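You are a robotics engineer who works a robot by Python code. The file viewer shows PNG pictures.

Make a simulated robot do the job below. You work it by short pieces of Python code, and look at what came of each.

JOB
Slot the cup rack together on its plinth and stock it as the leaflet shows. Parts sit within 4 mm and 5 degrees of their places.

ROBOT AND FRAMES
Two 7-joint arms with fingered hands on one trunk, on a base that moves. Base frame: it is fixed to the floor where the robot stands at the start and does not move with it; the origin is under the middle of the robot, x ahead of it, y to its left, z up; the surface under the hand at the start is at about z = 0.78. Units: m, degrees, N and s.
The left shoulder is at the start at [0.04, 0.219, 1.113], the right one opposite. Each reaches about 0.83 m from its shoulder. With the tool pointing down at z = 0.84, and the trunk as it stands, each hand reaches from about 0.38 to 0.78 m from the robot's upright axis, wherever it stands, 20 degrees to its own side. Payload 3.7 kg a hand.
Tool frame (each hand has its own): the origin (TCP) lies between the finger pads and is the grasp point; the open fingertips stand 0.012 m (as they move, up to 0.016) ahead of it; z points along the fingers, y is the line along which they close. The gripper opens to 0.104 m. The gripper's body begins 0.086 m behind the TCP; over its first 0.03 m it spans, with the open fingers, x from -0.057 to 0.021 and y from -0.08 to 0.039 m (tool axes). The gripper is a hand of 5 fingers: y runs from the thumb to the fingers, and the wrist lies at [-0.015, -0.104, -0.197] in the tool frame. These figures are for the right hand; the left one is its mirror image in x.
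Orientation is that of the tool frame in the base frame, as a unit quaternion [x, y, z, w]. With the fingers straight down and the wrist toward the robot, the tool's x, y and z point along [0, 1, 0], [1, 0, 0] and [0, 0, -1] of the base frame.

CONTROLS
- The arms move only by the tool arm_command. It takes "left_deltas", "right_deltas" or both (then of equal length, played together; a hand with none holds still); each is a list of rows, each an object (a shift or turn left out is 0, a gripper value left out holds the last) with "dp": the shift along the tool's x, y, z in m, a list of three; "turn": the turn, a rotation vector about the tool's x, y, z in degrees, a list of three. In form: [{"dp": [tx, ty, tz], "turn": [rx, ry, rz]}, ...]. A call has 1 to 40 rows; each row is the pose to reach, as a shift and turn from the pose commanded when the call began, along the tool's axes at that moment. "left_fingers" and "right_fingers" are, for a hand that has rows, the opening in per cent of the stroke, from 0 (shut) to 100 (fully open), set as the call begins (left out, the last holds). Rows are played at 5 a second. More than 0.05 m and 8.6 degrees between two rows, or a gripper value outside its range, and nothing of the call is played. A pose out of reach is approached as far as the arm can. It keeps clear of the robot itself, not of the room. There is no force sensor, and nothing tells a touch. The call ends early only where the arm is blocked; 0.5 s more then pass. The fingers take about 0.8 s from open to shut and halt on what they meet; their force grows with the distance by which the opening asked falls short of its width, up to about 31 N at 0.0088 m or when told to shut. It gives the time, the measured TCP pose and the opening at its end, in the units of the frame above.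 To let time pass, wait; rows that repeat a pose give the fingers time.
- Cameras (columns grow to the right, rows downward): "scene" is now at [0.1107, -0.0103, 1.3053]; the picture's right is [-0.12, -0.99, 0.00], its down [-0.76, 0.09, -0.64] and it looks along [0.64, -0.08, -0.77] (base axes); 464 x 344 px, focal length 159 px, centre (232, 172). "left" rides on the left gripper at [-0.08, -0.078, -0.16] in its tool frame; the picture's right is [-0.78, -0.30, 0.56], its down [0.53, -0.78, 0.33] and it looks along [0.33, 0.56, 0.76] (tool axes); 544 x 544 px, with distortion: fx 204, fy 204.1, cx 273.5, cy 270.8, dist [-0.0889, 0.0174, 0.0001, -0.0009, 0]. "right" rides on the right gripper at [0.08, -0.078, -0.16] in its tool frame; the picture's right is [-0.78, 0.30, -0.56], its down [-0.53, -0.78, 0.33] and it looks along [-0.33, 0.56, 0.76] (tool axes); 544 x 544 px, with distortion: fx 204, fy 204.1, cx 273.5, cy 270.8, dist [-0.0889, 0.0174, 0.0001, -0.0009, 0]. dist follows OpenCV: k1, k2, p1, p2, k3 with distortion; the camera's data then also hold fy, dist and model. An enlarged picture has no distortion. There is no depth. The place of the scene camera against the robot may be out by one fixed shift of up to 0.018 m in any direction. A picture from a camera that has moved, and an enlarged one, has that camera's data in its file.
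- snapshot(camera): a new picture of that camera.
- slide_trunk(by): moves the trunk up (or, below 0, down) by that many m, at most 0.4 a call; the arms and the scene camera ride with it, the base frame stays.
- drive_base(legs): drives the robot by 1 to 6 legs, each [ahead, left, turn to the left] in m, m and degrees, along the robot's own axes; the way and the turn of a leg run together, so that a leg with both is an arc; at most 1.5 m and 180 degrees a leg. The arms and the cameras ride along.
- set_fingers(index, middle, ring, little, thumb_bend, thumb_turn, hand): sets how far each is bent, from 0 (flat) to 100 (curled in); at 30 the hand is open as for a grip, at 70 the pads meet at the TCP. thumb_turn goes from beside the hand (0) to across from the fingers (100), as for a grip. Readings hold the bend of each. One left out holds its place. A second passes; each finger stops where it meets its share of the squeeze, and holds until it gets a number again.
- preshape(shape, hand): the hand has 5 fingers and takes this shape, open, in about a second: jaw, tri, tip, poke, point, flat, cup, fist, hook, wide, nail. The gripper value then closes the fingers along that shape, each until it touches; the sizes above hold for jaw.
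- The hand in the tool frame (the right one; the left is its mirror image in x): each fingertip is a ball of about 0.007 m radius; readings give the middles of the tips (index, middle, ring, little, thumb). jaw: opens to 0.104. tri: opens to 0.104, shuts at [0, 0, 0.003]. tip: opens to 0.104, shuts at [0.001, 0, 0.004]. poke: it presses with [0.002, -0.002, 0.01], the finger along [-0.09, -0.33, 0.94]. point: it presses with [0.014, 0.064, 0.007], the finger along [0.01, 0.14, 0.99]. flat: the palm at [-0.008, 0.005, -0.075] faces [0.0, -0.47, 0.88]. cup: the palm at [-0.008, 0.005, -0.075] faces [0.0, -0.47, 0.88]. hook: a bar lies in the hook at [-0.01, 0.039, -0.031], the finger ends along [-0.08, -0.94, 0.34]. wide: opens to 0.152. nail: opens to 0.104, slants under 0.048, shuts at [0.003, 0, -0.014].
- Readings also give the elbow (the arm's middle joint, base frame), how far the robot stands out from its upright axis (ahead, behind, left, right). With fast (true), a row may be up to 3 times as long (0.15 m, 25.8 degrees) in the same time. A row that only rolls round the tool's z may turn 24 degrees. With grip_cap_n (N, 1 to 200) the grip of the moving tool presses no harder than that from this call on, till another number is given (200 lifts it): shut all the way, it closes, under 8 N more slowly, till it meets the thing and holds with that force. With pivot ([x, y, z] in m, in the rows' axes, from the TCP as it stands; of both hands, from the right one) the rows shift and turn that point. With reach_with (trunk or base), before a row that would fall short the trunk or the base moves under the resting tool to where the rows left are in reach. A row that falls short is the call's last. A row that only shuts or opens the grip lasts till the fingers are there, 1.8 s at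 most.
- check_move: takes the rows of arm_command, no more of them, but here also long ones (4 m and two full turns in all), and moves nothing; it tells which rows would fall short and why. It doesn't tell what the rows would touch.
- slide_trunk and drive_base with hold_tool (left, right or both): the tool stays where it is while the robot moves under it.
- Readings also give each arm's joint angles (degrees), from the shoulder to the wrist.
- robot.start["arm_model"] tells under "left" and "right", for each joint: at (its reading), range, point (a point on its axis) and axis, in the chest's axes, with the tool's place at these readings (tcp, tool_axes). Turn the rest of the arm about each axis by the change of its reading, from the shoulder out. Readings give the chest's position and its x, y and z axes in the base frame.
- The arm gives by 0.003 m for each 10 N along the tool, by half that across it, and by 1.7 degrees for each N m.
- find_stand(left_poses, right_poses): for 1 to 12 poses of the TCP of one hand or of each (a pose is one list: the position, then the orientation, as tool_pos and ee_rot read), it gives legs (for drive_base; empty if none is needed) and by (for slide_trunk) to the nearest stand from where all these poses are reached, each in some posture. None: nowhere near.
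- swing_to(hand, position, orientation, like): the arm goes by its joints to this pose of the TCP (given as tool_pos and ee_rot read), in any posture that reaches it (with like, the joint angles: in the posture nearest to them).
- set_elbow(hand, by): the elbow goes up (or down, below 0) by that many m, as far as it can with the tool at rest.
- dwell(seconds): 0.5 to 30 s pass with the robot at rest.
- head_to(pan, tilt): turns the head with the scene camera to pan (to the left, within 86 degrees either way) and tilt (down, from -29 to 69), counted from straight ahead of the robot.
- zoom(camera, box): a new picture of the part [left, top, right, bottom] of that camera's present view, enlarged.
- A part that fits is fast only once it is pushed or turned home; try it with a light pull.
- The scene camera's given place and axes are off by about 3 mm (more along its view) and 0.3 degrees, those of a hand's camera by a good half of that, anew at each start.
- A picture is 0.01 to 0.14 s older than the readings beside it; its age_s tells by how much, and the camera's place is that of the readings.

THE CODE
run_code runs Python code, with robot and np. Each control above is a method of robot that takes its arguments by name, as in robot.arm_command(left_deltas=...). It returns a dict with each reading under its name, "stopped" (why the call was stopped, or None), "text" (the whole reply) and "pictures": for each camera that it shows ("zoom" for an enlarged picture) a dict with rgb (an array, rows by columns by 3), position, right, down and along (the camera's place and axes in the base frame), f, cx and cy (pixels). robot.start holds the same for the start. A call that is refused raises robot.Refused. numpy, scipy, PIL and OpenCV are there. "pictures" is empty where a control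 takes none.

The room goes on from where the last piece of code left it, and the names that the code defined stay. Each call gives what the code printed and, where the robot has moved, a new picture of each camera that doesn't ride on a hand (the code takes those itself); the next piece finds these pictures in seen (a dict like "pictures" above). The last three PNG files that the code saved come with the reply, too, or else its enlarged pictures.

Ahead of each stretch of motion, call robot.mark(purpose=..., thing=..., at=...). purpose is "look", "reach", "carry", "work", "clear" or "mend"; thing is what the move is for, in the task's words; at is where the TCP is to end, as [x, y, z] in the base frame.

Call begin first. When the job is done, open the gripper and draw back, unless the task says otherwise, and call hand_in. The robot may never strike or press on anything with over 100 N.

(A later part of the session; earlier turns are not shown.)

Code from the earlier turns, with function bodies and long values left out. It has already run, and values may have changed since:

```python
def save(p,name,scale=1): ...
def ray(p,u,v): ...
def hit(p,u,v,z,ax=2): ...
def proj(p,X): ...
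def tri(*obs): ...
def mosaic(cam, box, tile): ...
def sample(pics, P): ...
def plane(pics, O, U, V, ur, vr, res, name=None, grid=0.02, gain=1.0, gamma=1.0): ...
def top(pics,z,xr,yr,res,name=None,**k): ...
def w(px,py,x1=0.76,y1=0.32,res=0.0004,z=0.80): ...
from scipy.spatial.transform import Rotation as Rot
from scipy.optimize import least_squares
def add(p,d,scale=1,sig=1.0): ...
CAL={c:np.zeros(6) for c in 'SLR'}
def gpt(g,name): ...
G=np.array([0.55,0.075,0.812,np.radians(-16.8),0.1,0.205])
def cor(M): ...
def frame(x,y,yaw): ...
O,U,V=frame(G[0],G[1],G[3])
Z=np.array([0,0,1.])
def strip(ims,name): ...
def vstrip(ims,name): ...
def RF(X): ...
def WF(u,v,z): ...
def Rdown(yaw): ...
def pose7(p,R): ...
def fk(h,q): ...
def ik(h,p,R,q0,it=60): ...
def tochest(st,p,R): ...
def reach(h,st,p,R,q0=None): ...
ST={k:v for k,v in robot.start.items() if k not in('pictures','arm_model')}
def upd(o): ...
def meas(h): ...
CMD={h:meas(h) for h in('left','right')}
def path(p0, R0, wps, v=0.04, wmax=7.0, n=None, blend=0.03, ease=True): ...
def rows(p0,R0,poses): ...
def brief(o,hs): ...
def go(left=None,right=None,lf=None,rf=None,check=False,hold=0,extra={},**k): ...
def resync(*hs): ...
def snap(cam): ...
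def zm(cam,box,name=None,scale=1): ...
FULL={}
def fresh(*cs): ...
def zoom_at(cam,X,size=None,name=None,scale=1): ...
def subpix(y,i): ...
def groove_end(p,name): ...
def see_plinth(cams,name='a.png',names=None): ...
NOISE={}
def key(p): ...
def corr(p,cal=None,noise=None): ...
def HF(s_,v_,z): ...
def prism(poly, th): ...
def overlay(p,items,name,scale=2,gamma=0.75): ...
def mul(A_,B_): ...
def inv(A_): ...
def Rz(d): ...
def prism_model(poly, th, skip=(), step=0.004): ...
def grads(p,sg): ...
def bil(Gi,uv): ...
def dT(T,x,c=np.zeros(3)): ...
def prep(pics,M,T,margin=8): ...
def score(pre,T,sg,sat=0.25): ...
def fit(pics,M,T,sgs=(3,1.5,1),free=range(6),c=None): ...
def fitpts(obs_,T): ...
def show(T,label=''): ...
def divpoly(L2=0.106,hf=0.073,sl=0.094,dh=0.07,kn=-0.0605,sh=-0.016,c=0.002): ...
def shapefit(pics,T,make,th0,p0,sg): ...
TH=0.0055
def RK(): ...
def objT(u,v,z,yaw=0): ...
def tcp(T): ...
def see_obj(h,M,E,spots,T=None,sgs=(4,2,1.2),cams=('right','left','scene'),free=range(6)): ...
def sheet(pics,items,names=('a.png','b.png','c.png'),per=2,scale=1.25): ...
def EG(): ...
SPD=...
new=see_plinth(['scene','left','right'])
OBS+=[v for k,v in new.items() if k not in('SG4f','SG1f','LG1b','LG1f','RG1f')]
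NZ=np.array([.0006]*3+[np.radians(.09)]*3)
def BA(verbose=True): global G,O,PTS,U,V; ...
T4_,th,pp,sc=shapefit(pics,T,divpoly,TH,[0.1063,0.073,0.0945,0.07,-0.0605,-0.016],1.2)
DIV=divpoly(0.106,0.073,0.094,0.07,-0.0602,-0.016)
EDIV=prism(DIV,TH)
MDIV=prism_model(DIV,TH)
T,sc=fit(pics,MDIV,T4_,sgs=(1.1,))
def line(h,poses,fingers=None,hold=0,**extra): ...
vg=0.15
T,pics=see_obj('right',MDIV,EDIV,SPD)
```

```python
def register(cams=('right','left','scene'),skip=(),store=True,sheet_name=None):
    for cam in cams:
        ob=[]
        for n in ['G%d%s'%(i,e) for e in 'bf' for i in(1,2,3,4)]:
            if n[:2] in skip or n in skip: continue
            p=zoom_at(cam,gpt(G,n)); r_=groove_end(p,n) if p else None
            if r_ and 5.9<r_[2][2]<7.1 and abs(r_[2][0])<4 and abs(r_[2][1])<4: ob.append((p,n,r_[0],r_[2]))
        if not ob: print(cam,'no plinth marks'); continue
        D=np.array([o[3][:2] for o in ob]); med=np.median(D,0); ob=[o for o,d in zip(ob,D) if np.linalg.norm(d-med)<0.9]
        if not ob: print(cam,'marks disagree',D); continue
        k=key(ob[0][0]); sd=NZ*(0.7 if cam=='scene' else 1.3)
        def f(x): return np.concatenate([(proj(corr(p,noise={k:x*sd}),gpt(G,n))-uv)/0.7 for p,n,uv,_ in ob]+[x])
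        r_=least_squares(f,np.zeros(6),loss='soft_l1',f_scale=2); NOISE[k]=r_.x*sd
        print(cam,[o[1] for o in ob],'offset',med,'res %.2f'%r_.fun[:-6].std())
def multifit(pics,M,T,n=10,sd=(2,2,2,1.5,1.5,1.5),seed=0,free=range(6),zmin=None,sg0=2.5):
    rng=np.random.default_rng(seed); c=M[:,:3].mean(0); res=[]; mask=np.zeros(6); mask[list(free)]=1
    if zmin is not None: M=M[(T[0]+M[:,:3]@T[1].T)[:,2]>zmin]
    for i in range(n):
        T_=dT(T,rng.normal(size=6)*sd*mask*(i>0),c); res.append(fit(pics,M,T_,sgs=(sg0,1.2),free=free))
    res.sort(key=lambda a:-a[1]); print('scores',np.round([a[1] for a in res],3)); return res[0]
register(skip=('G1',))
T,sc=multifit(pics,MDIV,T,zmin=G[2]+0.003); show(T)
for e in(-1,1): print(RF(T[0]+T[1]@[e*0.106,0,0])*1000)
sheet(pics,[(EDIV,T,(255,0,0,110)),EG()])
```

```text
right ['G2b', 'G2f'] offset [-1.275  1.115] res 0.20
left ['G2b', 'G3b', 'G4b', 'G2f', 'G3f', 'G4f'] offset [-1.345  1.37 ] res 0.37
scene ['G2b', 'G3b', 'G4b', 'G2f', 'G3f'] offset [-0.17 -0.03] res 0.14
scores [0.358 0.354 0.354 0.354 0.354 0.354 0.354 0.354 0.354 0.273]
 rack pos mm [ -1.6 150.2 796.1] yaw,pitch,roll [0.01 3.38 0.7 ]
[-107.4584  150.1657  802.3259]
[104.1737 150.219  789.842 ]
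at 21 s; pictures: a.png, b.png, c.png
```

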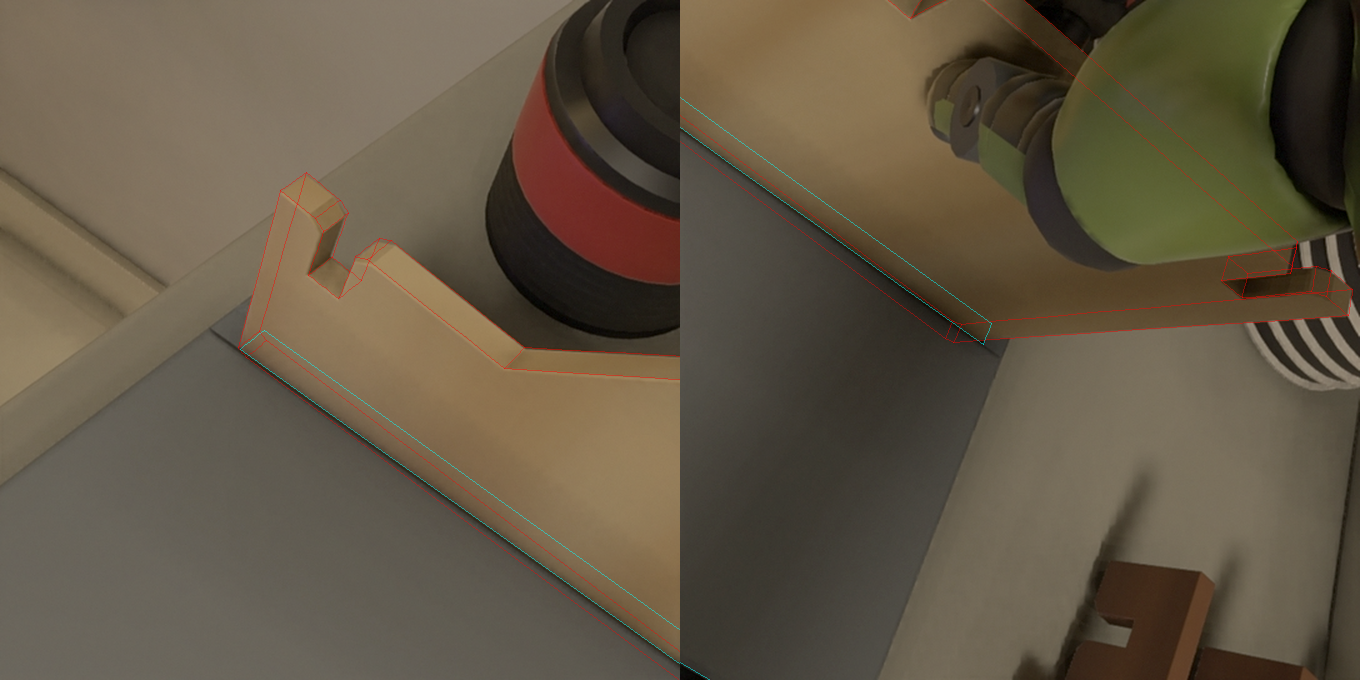

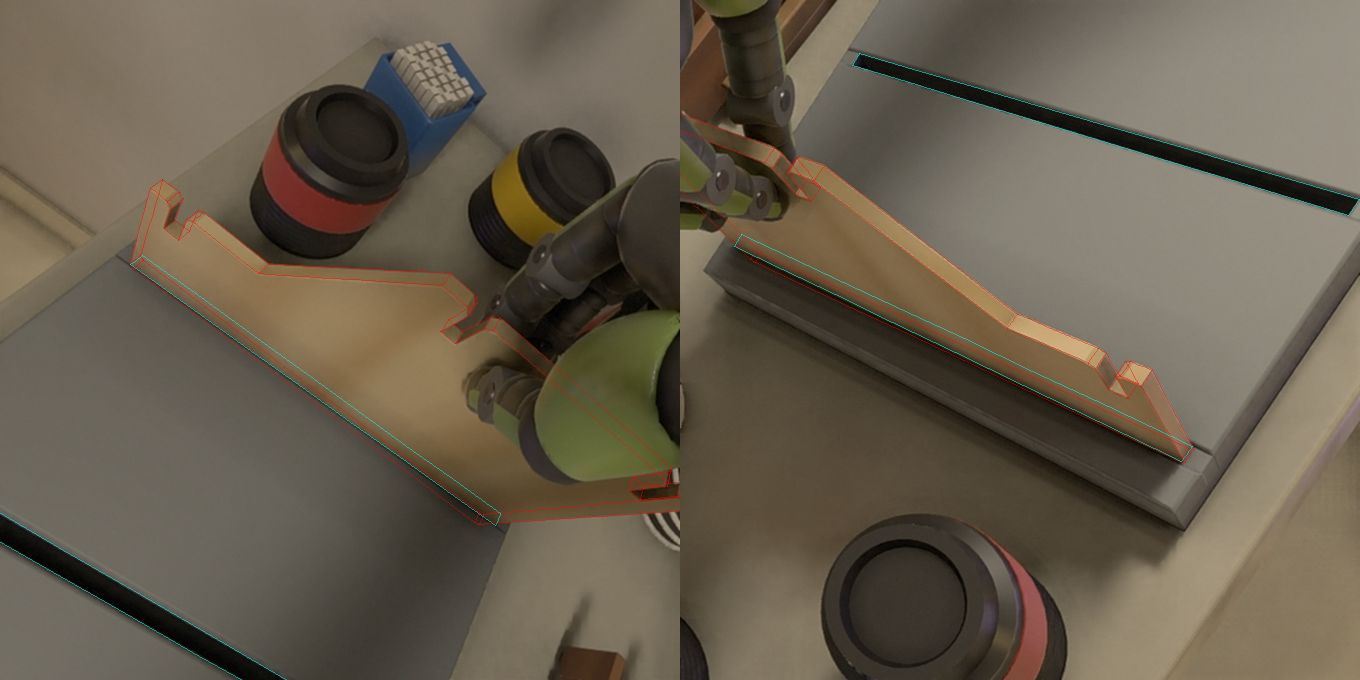

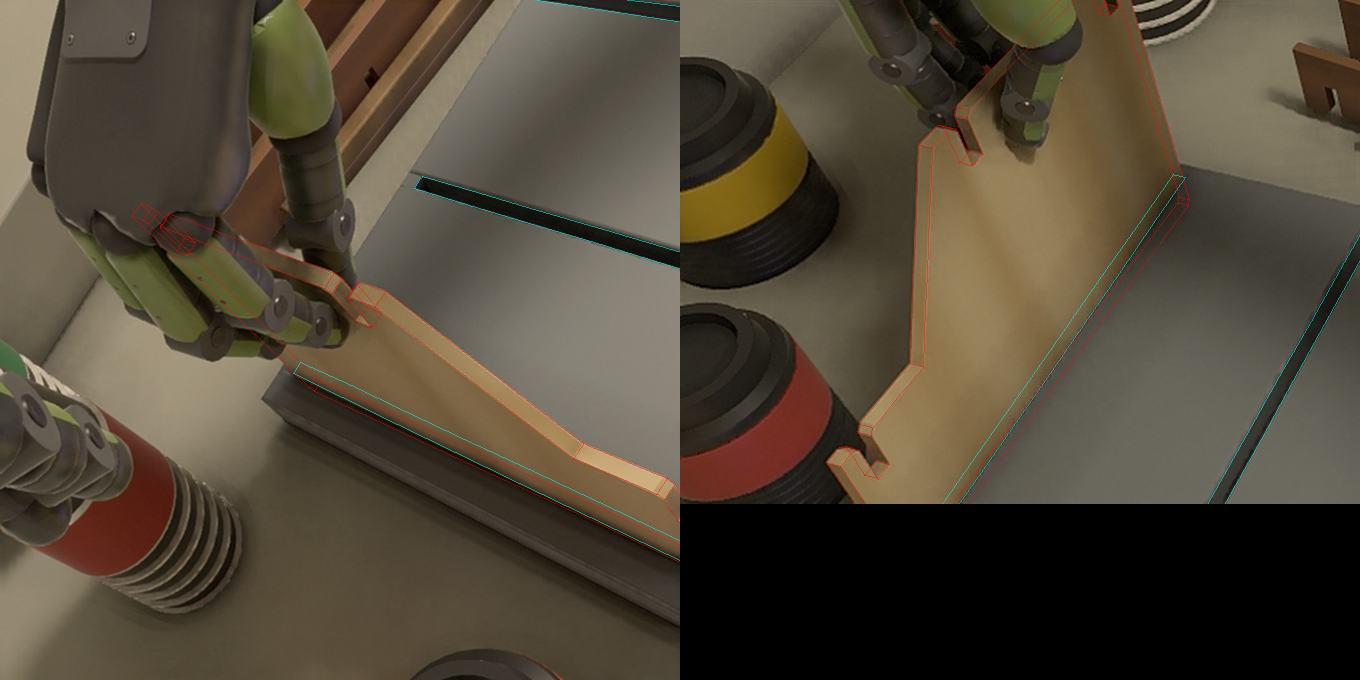

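```python
def Ry(d): return Rot.from_euler('y',d,degrees=True).as_matrix()
def Rx(d): return Rot.from_euler('x',d,degrees=True).as_matrix()
def objT(u,v,z,yaw=0,pitch=0,roll=0): return (WF(u,v,z),RK()@Rz(yaw)@Ry(pitch)@Rx(roll))
INH=mul(inv(meas('right')),T)
robot.mark(purpose='mend',thing='first divider',at=WF(0.022,0.15,0.915).tolist())
line('right',[tcp(objT(-0.0005,vg,0.7995,0,3.3,0.3)),tcp(objT(0.001,vg,0.801,0,3.0,0))],hold=0)
def see_div(skip,cams=('right','left','scene'),n=6,**k):
    fresh(*cams); register(cams,skip=skip); T=mul(meas('right'),INH); show(T,'expected'); pics=[]
    for cam in cams:
        for x,size in SPD[cam]:
            p=zoom_at(cam,T[0]+T[1]@np.array(x),size)
            if p: pics.append(p)
    T,sc=multifit(pics,MDIV,T,n=n,zmin=G[2]+0.003,**k); show(T,'fit')
    print('corners',[np.round(RF(T[0]+T[1]@[e*0.106,0,0])*1000,1) for e in(-1,1)])
    return T,pics
T,pics=see_div(('G1',))
sheet(pics,[(EDIV,T,(255,0,0,110)),EG()],names=('a.png',))
```

```text
t 22.3 stopped None
  right rack [0.0276 0.149  0.9227] meas-cmd mm [-1.  -0.7 -1. ] deg [-0.13  0.33  0.11] w 0.0 elbow [-0.02 -0.25  1.11] q [ 89. -14. -87.  47. 106. -54. -27.]
right ['G2b', 'G2f'] offset [0.52  1.495] res 0.09
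left ['G2b', 'G3b', 'G4b', 'G2f', 'G3f', 'G4f'] offset [-0.26  0.21] res 0.31
scene ['G2b', 'G3b', 'G4b', 'G2f', 'G3f'] offset [-0.165  0.015] res 0.15
expected rack pos mm [ -0.6 148.7 800.1] yaw,pitch,roll [ 0.1   3.28 -0.22]
scores [0.355 0.354 0.354 0.354 0.353 0.198]
fit rack pos mm [  0.6 150.1 799.7] yaw,pitch,roll [ 0.11  2.72 -0.05]
corners [array([-105.3,  149.9,  804.7]), array([106.5, 150.3, 794.6])]
at 22 s; pictures: scene, a.png
```

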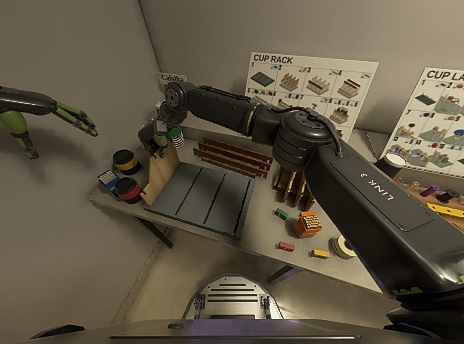

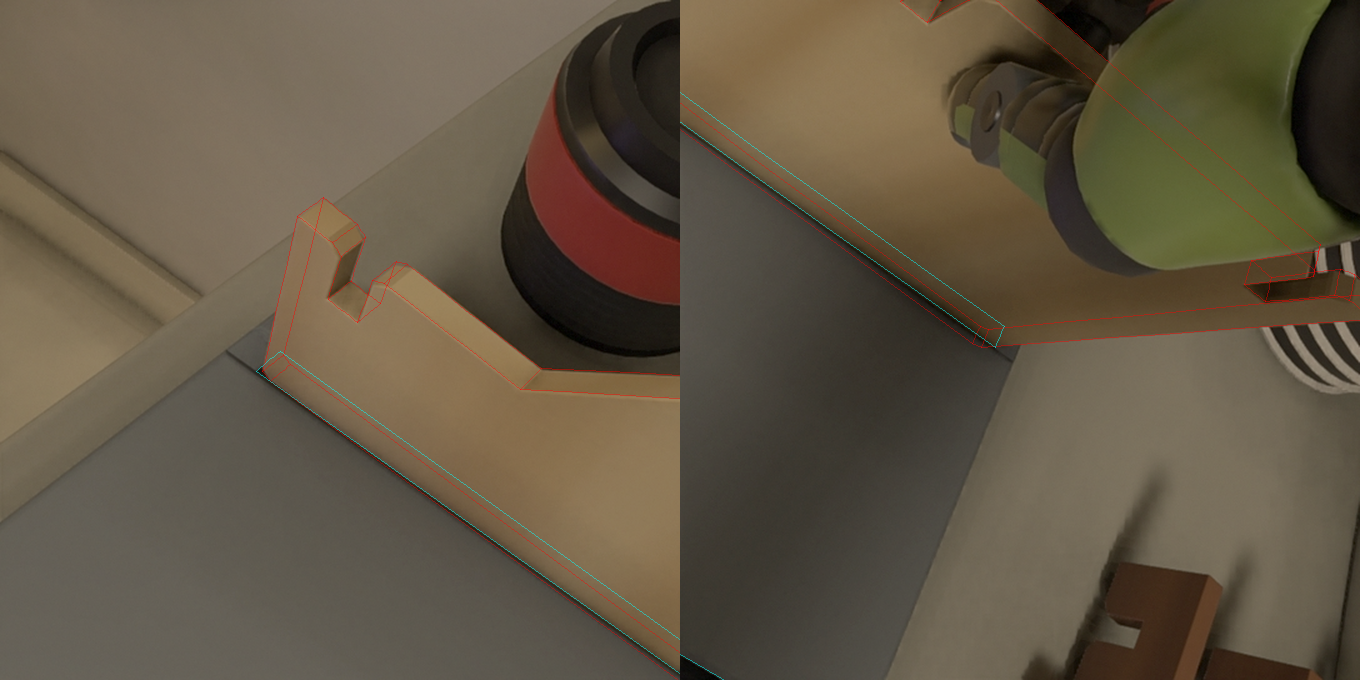

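```python
INH=mul(inv(meas('right')),T); resync('right')
robot.mark(purpose='carry',thing='first divider',at=WF(0.022,0.15,0.915).tolist())
line('right',[tcp(objT(u,vg,z,0,pt_,0)) for u,z,pt_ in ((0.0007,0.7975,2.2),(0.0007,0.795,1.4),(0.0005,0.7925,0.6),(0.0002,0.7895,0.1),(0,0.7865,0))])
T,pics=see_div(('G1',))
sheet(pics,[(EDIV,T,(255,0,0,110)),EG()],names=('a.png',))
```

```text
t 23.4 stopped None
  right rack [0.0226 0.1501 0.9137] meas-cmd mm [1.5 1.4 3. ] deg [-0.13 -0.18 -0.21] w 0.0 elbow [-0.01 -0.25  1.11] q [ 89. -13. -89.  52. 103. -51. -23.]
right ['G2b', 'G2f'] offset [-0.43   1.865] res 0.06
left ['G2b', 'G3b', 'G4b', 'G2f', 'G3f', 'G4f'] offset [-0.195  0.05 ] res 0.30
scene ['G2b', 'G3b', 'G4b', 'G2f', 'G3f'] offset [-0.135 -0.07 ] res 0.18
expected rack pos mm [  2.  151.3 789.4] yaw,pitch,roll [-0.21 -0.21 -0.07]
scores [0.349 0.349 0.349 0.348 0.216 0.18 ]
fit rack pos mm [  0.9 150.1 789.6] yaw,pitch,roll [ 0.04 -0.05 -0.06]
corners [array([-105.1,  150.1,  789.5]), array([106.9, 150.2, 789.7])]
at 23 s; pictures: scene, a.png
```

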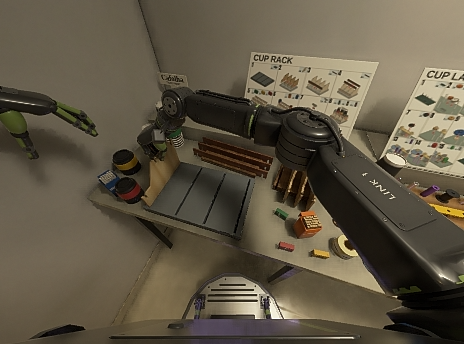

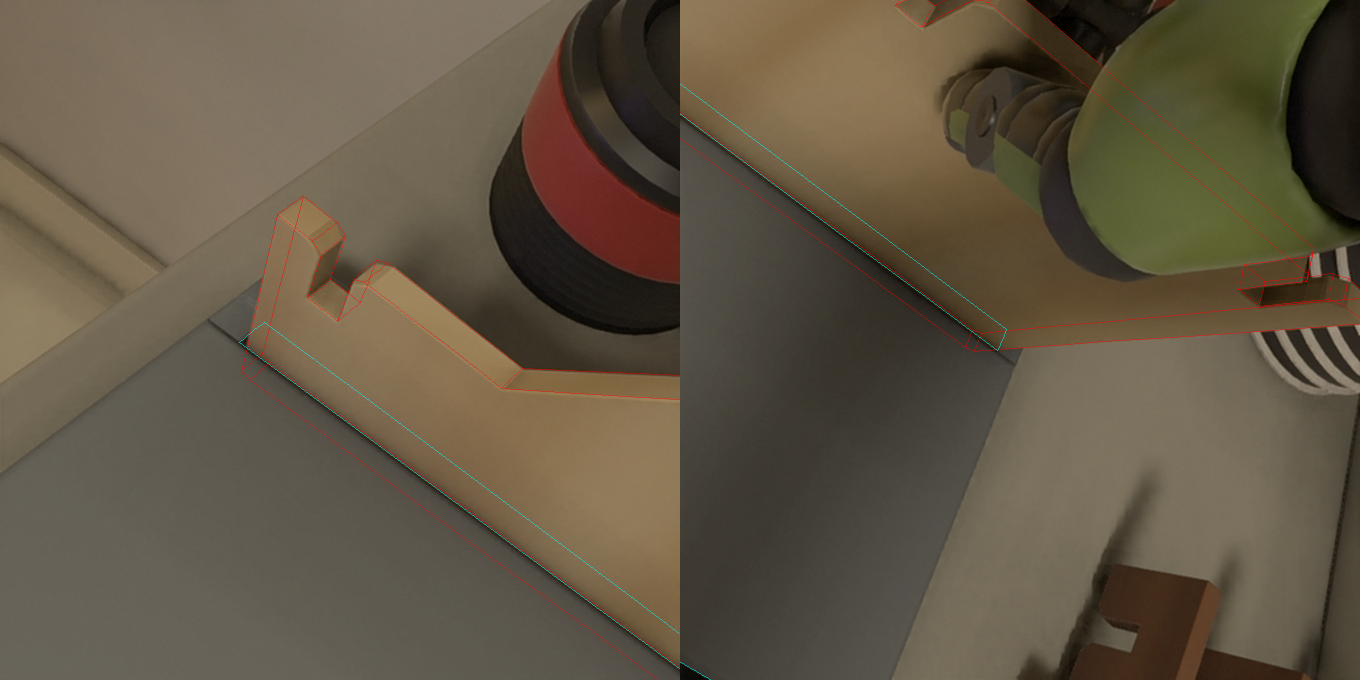

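```python
DT={1:T}
d=sum(PTS['D%dbt'%i]-PTS['D%dft'%i] for i in(1,2)); hy=np.arctan2(d[1],d[0]); hyaw=np.degrees(hy)
HO,HU,HV=frame(*PTS['D1ft'][:2],hy); ztop=PTS['D1s'][2]; print(hyaw,ztop)
def holderT(i): return (HF(0.106,-0.04*(i-1),ztop-0.143),Rz(hyaw))
# grasp in the divider's frame, turned as the pinch settles
RG=Rx(3)@Rz(8)@Rdown(90)
def divgrasp(T,dy=0,dz=0): return mul(T,(np.array([0.022,dy,0.143-0.016+dz]),RG))
print('pinch as settled',inv(INH)[0],Rot.from_matrix(inv(INH)[1]@Rdown(90).T).as_euler('ZYX',degrees=True))
def release_and_go(h,opening,wps,up=0.0015,**k):
    p,R=CMD[h]; line(h,[(p+Z*up,R)],fingers=opening,hold=1)
    return go(**{h:wps},**k)
robot.mark(purpose='clear',thing='first divider',at=WF(0.022,0.15,0.96).tolist())
p,R=CMD['right']; line('right',[(p+Z*0.003,R),(p+Z*0.003,R),(p+Z*0.015,R),(p+Z*0.04,R)],fingers=22)
robot.mark(purpose='reach',thing='second divider',at=divgrasp(holderT(2))[0].tolist())
pre=divgrasp(holderT(2),0.0015,0.04)
go(right=[(WF(0.04,0.11,0.985),R),(pre[0]+Z*0.025+V*0.04,pre[1]),pre],rf=14,v=0.045)
def see_holder(i):
    fresh('right'); T=holderT(i); pics=[p for p in(zoom_at('right',T[0]+T[1]@np.array(x),sz) for x,sz in(((-0.07,0,0.07),120),((-0.01,0,0.13),120),((0.09,0,0.13),120))) if p]
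    T2,sc=multifit(pics,MDIV,T,n=5,zmin=0.83,sd=(1.5,1.5,1,.5,.3,.3),free=(0,1,2,3,5)); d=mul(inv(T),T2); print('shift mm',d[0]*1000,Rot.from_matrix(d[1]).as_euler('ZYX',degrees=True))
    sheet(pics,[(EDIV,T2,(255,0,0,110))],names=('a.png',),per=3,scale=0.85); return T2
TH2=see_holder(2); print('tcp in divider frame',mul(inv(TH2),meas('right'))[0])
```

```text
-22.59555596353777 0.9307340219990795
pinch as settled [ 0.0211 -0.0013  0.1242] [ 9.4248 -0.4798  3.7105]
t 24.7 stopped None
  right rack [0.0213 0.15   0.9534] meas-cmd mm [0.2 1.3 2.7] deg [-0.24 -0.07 -0.09] w 0.0238 elbow [-0.01 -0.25  1.13] q [ 92. -13. -87.  52. 104. -55. -22.]
t 28.2 stopped None
  right rack [ 0.1777 -0.3001  0.9577] meas-cmd mm [-0.8  0.4  3. ] deg [-0.07 -0.35 -0.  ] w 0.0144 elbow [-0.02 -0.61  1.11] q [ 88.  56. -80.  86. 117. -70. -49.]
scores [0.333 0.333 0.333 0.333 0.274]
shift mm [-0.0183 -0.9256  0.0335] [-2.804  -0.0098 -0.0476]
tcp in divider frame [0.021  0.0036 0.1699]
at 28 s; pictures: scene, a.png
```

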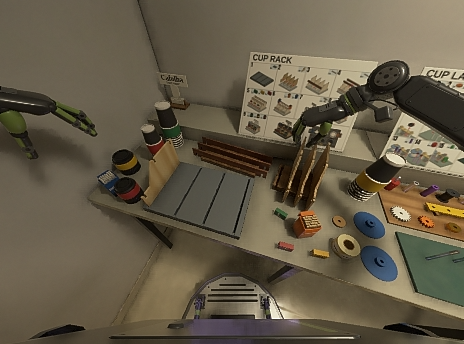

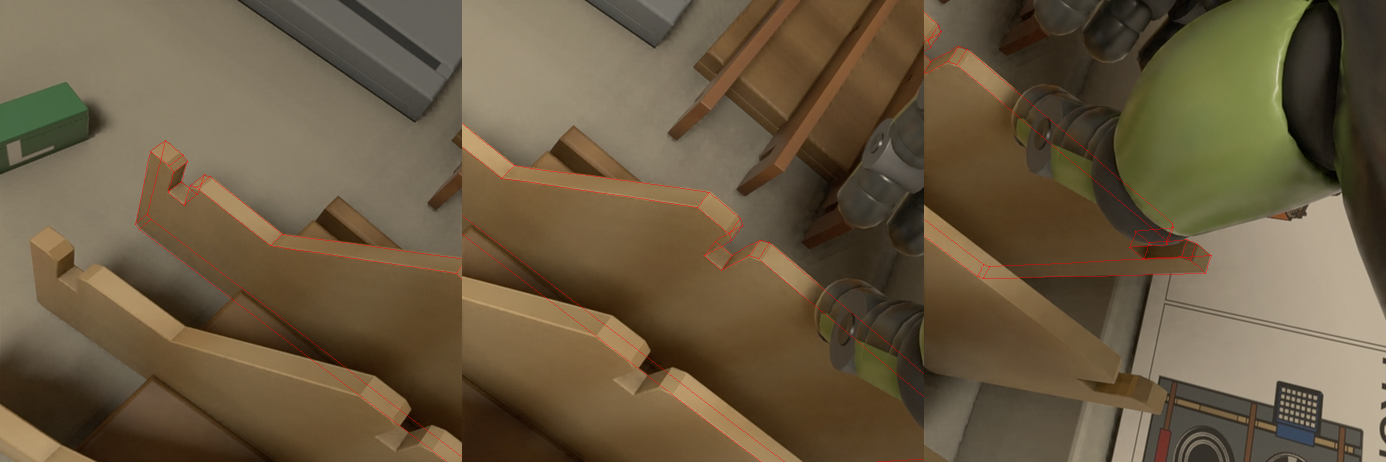

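```python
RG=Rz(9)@Rx(3.5)@Rdown(90)
def pick_div(TH_,name,vg):
    global INH
    resync('right')
    a=divgrasp(TH_,0.001,0.02); b=divgrasp(TH_,0.001,0)
    go(right=[a,b],v=0.018,blend=0.005)
    c=divgrasp(TH_,-0.001,0); line('right',[c],fingers=0,hold=2)
    print(ST['right_fingertips'])
    INH=mul(inv(meas('right')),TH_)
    robot.mark(purpose='carry',thing=name,at=WF(0.022,vg,0.915).tolist())
    p,R=CMD['right']
    wr=[(p+Z*0.03,R),(p+Z*0.07,R),tcp(objT(0.04,min(vg,-0.12)-0.02,0.86)),tcp(objT(0.0,vg,0.845)),tcp(objT(0.002,vg,G[2]+0.015))]
    go(right=wr,v=0.03,blend=0.02)
    print(ST['right_fingertips'])
pick_div(TH2,'second divider',0.05)
T,pics=see_div(('G1','G2'),n=10,sd=(3,2,2,2,2,2),sg0=3.5)
sheet(pics,[(EDIV,T,(255,0,0,110)),EG()])
```

```text
t 29.5 stopped None
  right rack [ 0.1809 -0.3021  0.913 ] meas-cmd mm [ 2.7  0.8 -1.8] deg [-0.18  0.18 -0.05] w 0.0144 elbow [-0.03 -0.62  1.1 ] q [ 85.  57. -84.  87. 117. -64. -51.]
t 30.5 stopped None
  right rack [ 0.1794 -0.3049  0.9115] meas-cmd mm [ 1.5 -0.  -3.3] deg [-0.18  0.18 -0.17] w 0.0011 elbow [-0.03 -0.62  1.1 ] q [ 85.  57. -84.  87. 117. -64. -51.]
[[0.0053, 0.0077, 0.0044], [-0.01, 0.0061, 0.0033], [-0.029, 0.0041, 0.0015], [-0.0428, 0.0046, -0.012], [0.0013, -0.0068, 0.0017]]
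t 34.5 stopped None
  right rack [0.0262 0.047  0.9438] meas-cmd mm [ 0.7 -2.2 -0.3] deg [ 0.17  0.1  -0.16] w 0.0 elbow [ 0.03 -0.36  1.13] q [ 93.   8. -90.  80. 101. -51. -12.]
[[0.0064, 0.0087, 0.0054], [-0.0108, 0.0049, 0.0033], [-0.028, 0.0025, 0.0006], [-0.0428, 0.0046, -0.012], [0.0013, -0.0068, 0.0017]]
right ['G3b', 'G3f'] offset [0.005 1.26 ] res 0.20
left ['G4b', 'G3f', 'G4f'] offset [-0.51  0.25] res 0.36
scene ['G3b', 'G3f', 'G4f'] offset [-0.075  0.01 ] res 0.16
expected rack pos mm [  2.4  48.2 820.1] yaw,pitch,roll [-0.16  0.14  0.14]
scores [0.409 0.409 0.408 0.408 0.407 0.407 0.407 0.237 0.202 0.2  ]
fit rack pos mm [  6.8  46.4 818. ] yaw,pitch,roll [-5.12 -2.69 -1.63]
corners [array([-98.7,  55.9, 813. ]), array([112.2,  37. , 823. ])]
at 35 s; pictures: scene, a.png, b.png, c.png
```

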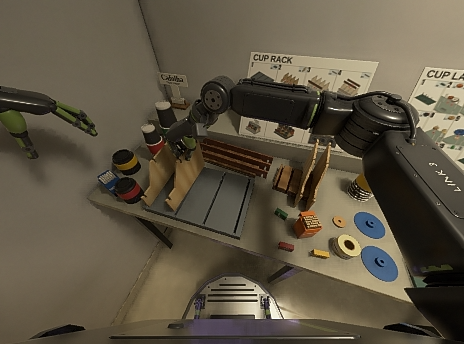

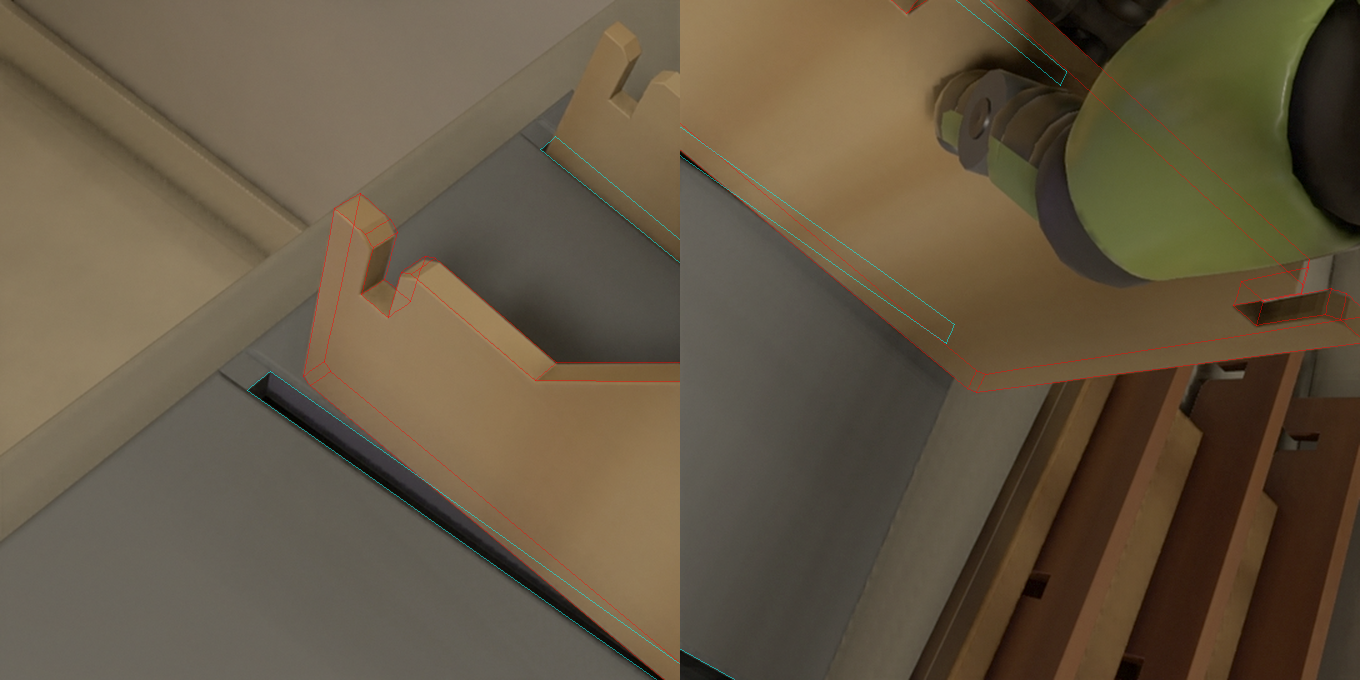

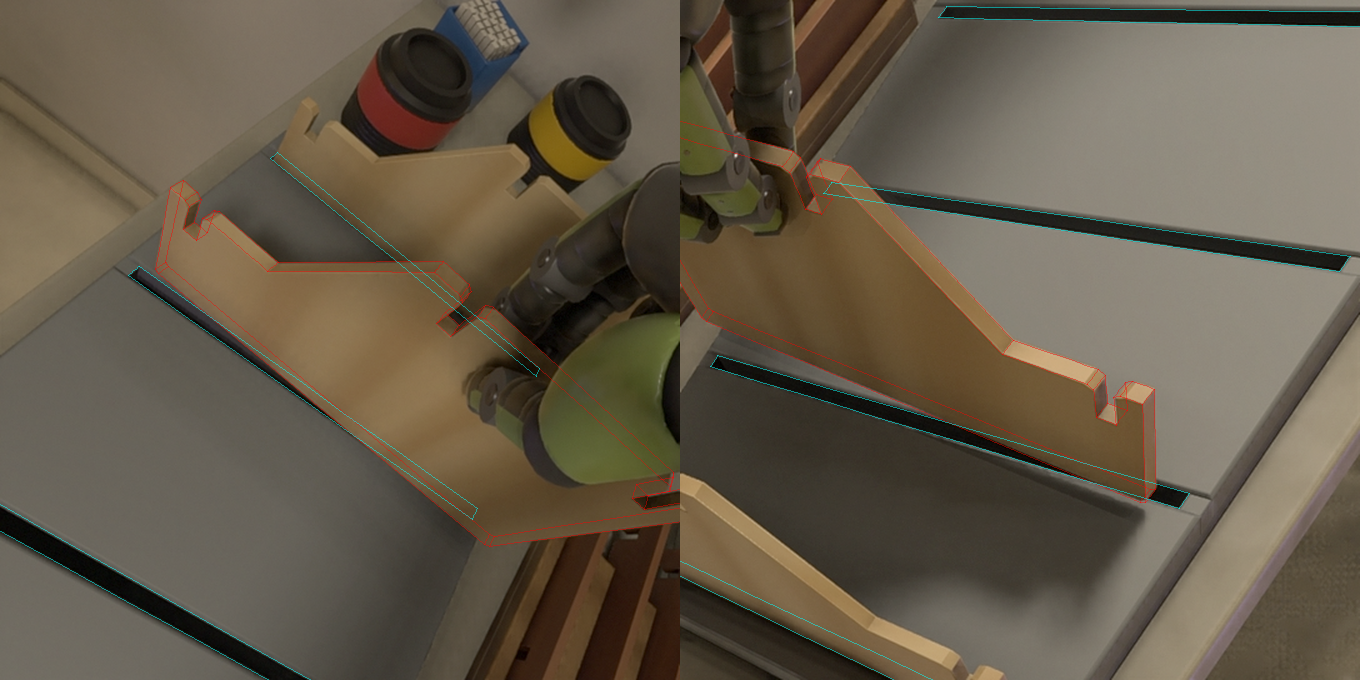

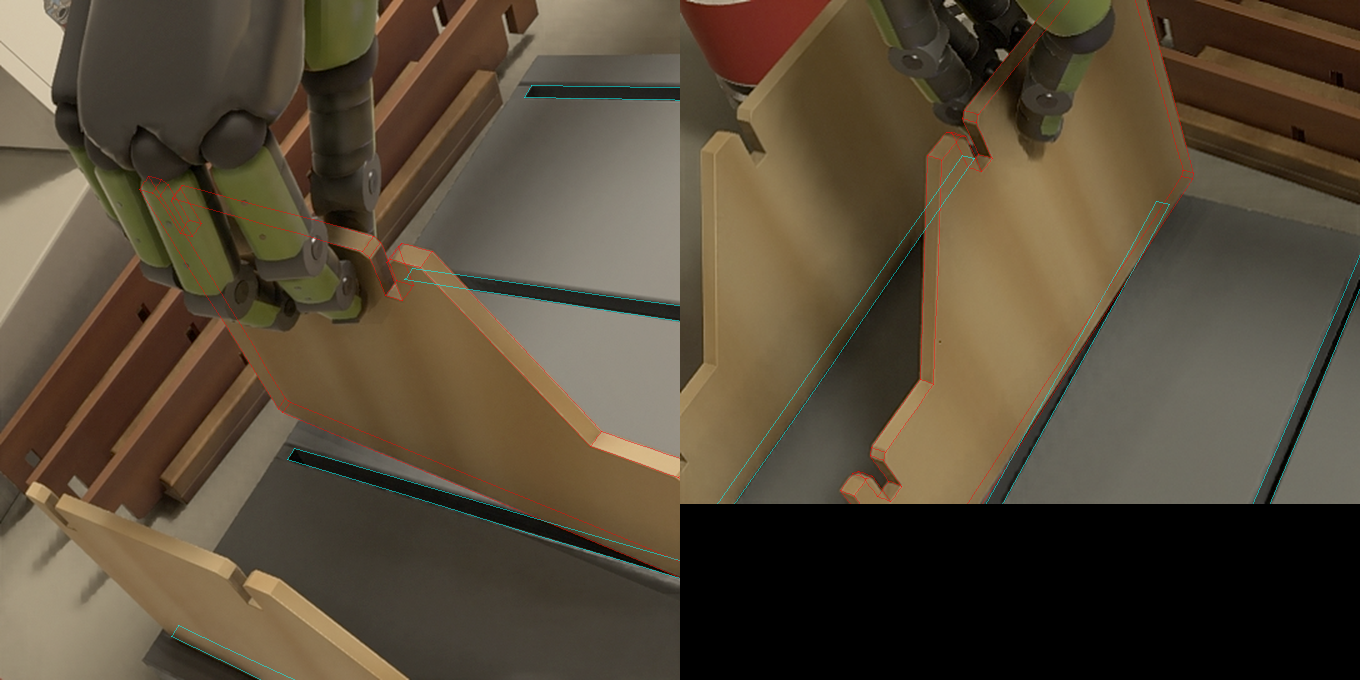

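```python
def dip(T,vg):
    global INH
    INH=mul(inv(meas('right')),T); resync('right')
    pt_=np.clip(Rot.from_matrix(RK().T@T[1]).as_euler('ZYX',degrees=True)[1],-3.2,-2.2); h=0.106*np.sin(np.radians(-pt_))
    a=tcp(objT(0.003,vg,G[2]+h+0.005,0,pt_)); ps=path(*CMD['right'],[a],v=0.008,wmax=3,ease=False)
    line('right',ps+[tcp(objT(0.003,vg,G[2]+h+dz,0,pt_)) for dz in (0.001,-0.004)])
dip(T,0.05)
T,pics=see_div(('G1','G2'))
sheet(pics,[(EDIV,T,(255,0,0,110)),EG()],names=('a.png',))
```

```text
t 35.7 stopped None
  right rack [0.0239 0.051  0.9322] meas-cmd mm [1.6 2.3 0. ] deg [-0.42 -0.06 -0.05] w 0.0 elbow [ 0.03 -0.36  1.11] q [ 90.   8. -88.  79. 102. -52. -20.]
right ['G3b', 'G3f'] offset [-0.845  2.875] res 0.06
left ['G4b', 'G3f', 'G4f'] offset [-0.65  0.25] res 0.37
scene ['G3b', 'G3f', 'G4f'] offset [-0.19   0.055] res 0.15
expected rack pos mm [  5.   51.4 806.3] yaw,pitch,roll [-0.03 -2.87 -0.38]
scores [0.376 0.376 0.376 0.376 0.229 0.21 ]
fit rack pos mm [  2.9  50.9 806.1] yaw,pitch,roll [ 0.4  -2.64 -0.18]
corners [array([-102.9,   50.1,  801.2]), array([108.8,  51.6, 811. ])]
at 36 s; pictures: scene, a.png
```

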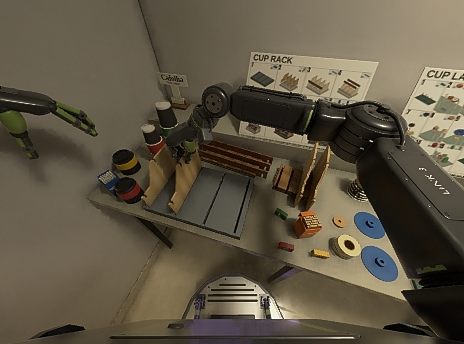

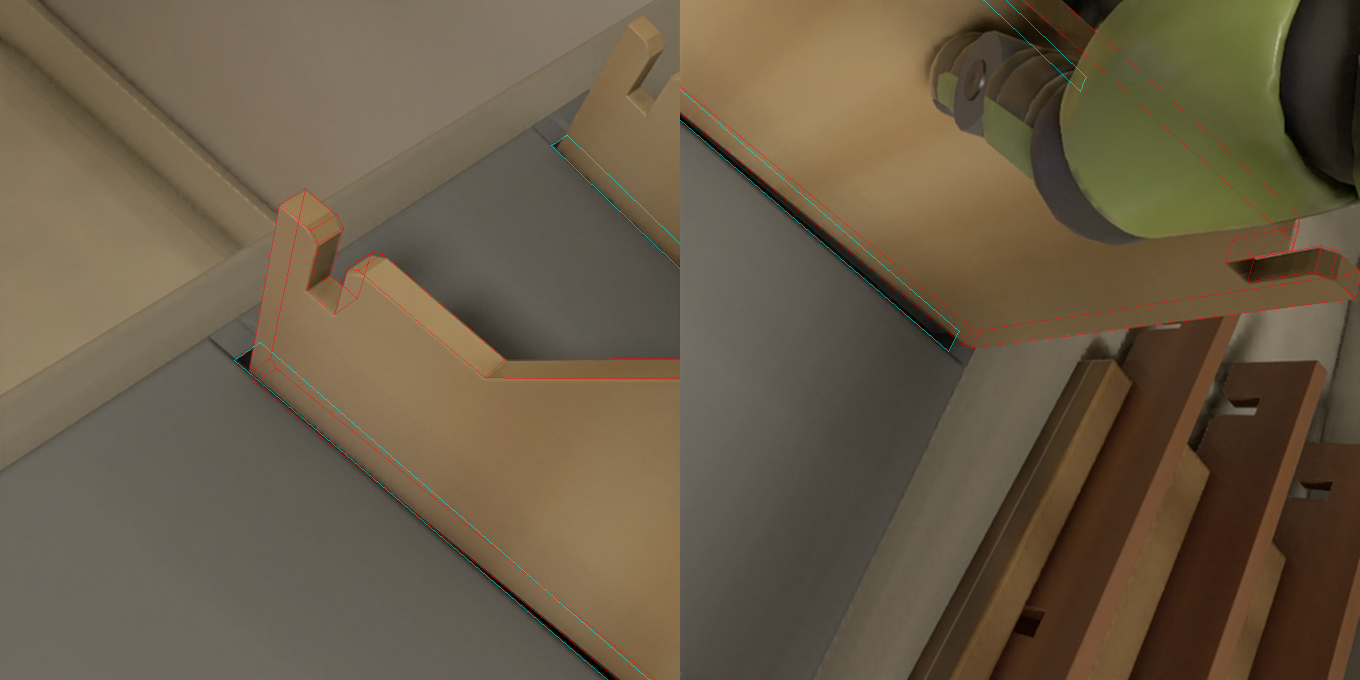

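```python
def seat(T,vg):
    global INH
    INH=mul(inv(meas('right')),T); resync('right')
    pt_=Rot.from_matrix(RK().T@T[1]).as_euler('ZYX',degrees=True)[1]; z0=T[0][2]
    seq=[(-0.0008,z0-0.001,pt_),(-0.0018,z0-0.003,pt_),(-0.0018,0.7995,pt_*0.8),(-0.0014,0.796,pt_*0.5),(-0.0008,0.7925,pt_*0.2),(-0.0003,0.789,0),(0,0.7862,0)]
    line('right',[tcp(objT(u,vg,z,0,p_,0)) for u,z,p_ in seq])
seat(T,0.05)
T,pics=see_div(('G1','G2'))
sheet(pics,[(EDIV,T,(255,0,0,110)),EG()],names=('a.png',))
```

```text
t 37.3 stopped None
  right rack [0.0252 0.0514 0.9142] meas-cmd mm [-1.6  1.8  3. ] deg [0.07 0.03 0.27] w 0.0 elbow [ 0.03 -0.36  1.09] q [ 86.   8. -87.  76. 104. -52. -24.]
right ['G3b', 'G3f'] offset [0.4   0.725] res 0.09
left ['G3b', 'G4b', 'G3f', 'G4f'] offset [-2.135 -0.225] res 0.26
scene ['G3f', 'G4f'] offset [-0.11 -0.15] res 0.04
expected rack pos mm [ -1.7  51.8 789.2] yaw,pitch,roll [0.27 0.04 0.06]
scores [0.357 0.357 0.357 0.357 0.357 0.221]
fit rack pos mm [  0.4  50.5 789.4] yaw,pitch,roll [-0.07  0.04 -0.26]
corners [array([-105.6,   50.6,  789.5]), array([106.4,  50.3, 789.3])]
at 37 s; pictures: scene, a.png
```

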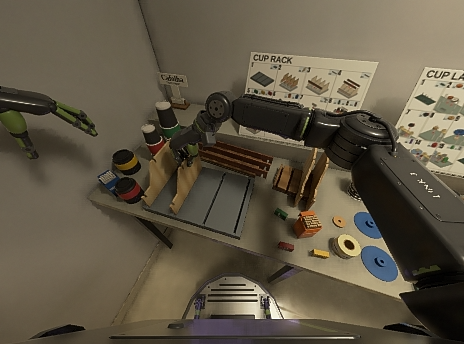

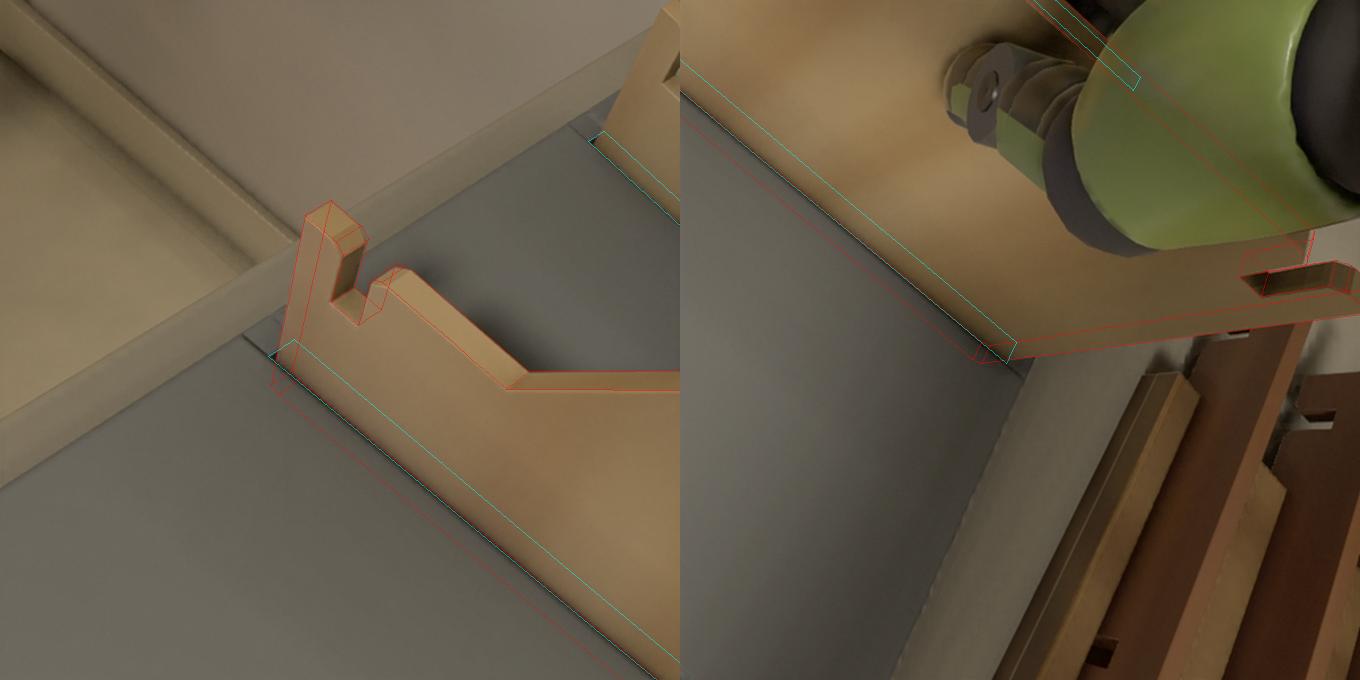

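```python
DT[2]=T
HT=TH2
def holderT(i): return mul(HT,(np.array([0,-0.04*(i-HI),0]),np.eye(3)))
HI=2
def leave_div(name,nxt,i):
    p,R=CMD['right']
    robot.mark(purpose='clear',thing=name,at=(p+Z*0.04).tolist())
    line('right',[(p+Z*0.003,R),(p+Z*0.003,R),(p+Z*0.015,R),(p+Z*0.04,R)],fingers=22)
    robot.mark(purpose='reach',thing=nxt,at=divgrasp(holderT(i))[0].tolist())
    pre=divgrasp(holderT(i),0.001,0.04)
    go(right=[(p+Z*0.065-V*0.04+U*0.015,R),(pre[0]+Z*0.02+V*0.04,pre[1]),pre],rf=14,v=0.045)
fresh('scene'); T_=holderT(3); pc=[zoom_at('scene',T_[0]+T_[1]@[0,0,0.09],77)]
T_,sc=multifit(pc,MDIV,T_,n=8,zmin=0.83,sd=(2,3,1,.5,.3,2),free=(0,1,5)); d=mul(inv(holderT(3)),T_); print('shift',d[0]*1000,Rot.from_matrix(d[1]).as_euler('ZYX',degrees=True))
HT,HI=T_,3
leave_div('second divider','third divider',3)
TH3=see_holder(3); print('tcp in divider frame',mul(inv(TH3),meas('right'))[0])
```

```text
scores [0.397 0.397 0.397 0.397 0.397 0.397 0.343 0.218]
shift [-0.7383  0.115  -0.    ] [0.0346 0.     0.    ]
t 38.5 stopped None
  right rack [0.0276 0.0496 0.9512] meas-cmd mm [0.8 0.  0. ] deg [0.07 0.03 0.27] w 0.0246 elbow [ 0.03 -0.36  1.12] q [ 90.   8. -86.  76. 106. -55. -22.]
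t 41.3 stopped None
  right rack [ 0.1732 -0.3417  0.9514] meas-cmd mm [ 1.7  0.5 -3.4] deg [0.28 0.21 0.39] w 0.0135 elbow [-0.04 -0.64  1.11] q [ 86.  62. -78.  88. 119. -71. -52.]
scores [0.328 0.328 0.327 0.327 0.18 ]
shift mm [ 1.406  -0.1493 -0.4009] [ 0.0478 -0.0002  0.0042]
tcp in divider frame [0.0222 0.0019 0.164 ]
at 41 s; pictures: scene, a.png
```

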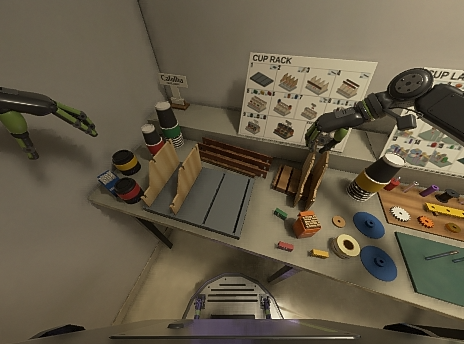

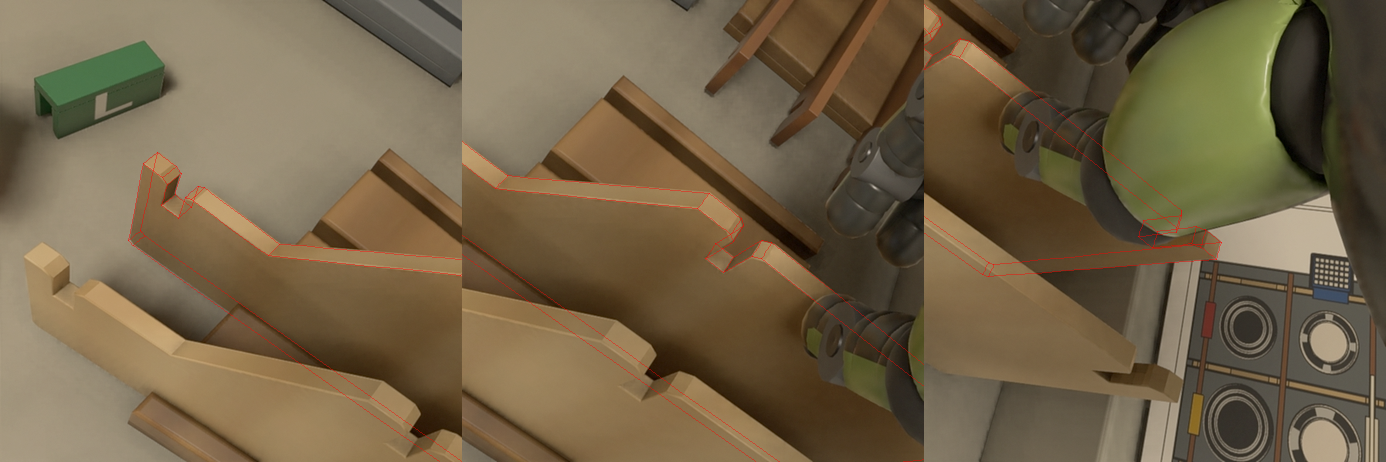

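```python
def pick_div(TH_,name,vg):
    global INH
    resync('right')
    a=divgrasp(TH_,0.001,0.02); b=divgrasp(TH_,0.001,0)
    go(right=[a,b],v=0.018,blend=0.005)
    c=divgrasp(TH_,-0.001,0); line('right',[c],fingers=0,hold=2)
    Tset=dT(TH_,np.array([0,0,0,np.radians(-1.3),np.radians(-2.6),np.radians(-3.5)])*100,np.array([0.022,0,0.125]))
    INH=mul(inv(c),Tset)
    robot.mark(purpose='carry',thing=name,at=WF(0.022,vg,0.915).tolist())
    p,R=CMD['right']
    wr=[(p+Z*0.03,R),(p+Z*0.075,R),tcp(objT(0.07,-0.22,0.865,0,-2.6)),tcp(objT(0.0,vg,0.85,0,-2.6)),tcp(objT(0.003,vg,G[2]+0.014,0,-2.6))]
    go(right=wr,v=0.03,blend=0.02)
pick_div(TH3,'third divider',-0.05)
T,pics=see_div(('G1','G2','G3'),n=10,sd=(3,2,2,2,2,2),sg0=3.5)
sheet(pics,[(EDIV,T,(255,0,0,110)),EG()])
```

```text
t 42.5 stopped None
  right rack [ 0.1723 -0.3423  0.9152] meas-cmd mm [-0.6  0.3  0.8] deg [ 0.2  -0.33 -0.26] w 0.0135 elbow [-0.05 -0.64  1.09] q [ 81.  63. -79.  89. 118. -66. -54.]
t 43.7 stopped None
  right rack [ 0.1715 -0.3434  0.9135] meas-cmd mm [-1.1  1.1 -0.9] deg [ 0.2  -0.34 -0.15] w 0.0015 elbow [-0.05 -0.65  1.09] q [ 81.  63. -79.  89. 118. -67. -54.]
t 47.6 stopped None
  right rack [ 0.0181 -0.0499  0.946 ] meas-cmd mm [-1.3  1.2 -1.2] deg [-0.21  0.07 -0.2 ] w 0.0014 elbow [ 0.04 -0.46  1.12] q [ 91.  26. -86. 100. 101. -53. -15.]
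right ['G4b', 'G4f'] offset [-0.68 -0.03] res 0.15
left ['G4f'] offset [-0.69  1.07] res 0.00
scene ['G4b', 'G4f'] offset [-0.61   0.025] res 0.78
expected rack pos mm [  1.7 -49.3 818.2] yaw,pitch,roll [-0.19 -2.59 -0.22]
scores [0.412 0.412 0.412 0.412 0.412 0.412 0.412 0.411 0.248 0.179]
fit rack pos mm [ -1.8 -52.4 819.5] yaw,pitch,roll [-2.81 -2.05 -2.07]
corners [array([-107.6,  -47.2,  815.7]), array([104. , -57.6, 823.3])]
at 48 s; pictures: scene, a.png, b.png, c.png
```

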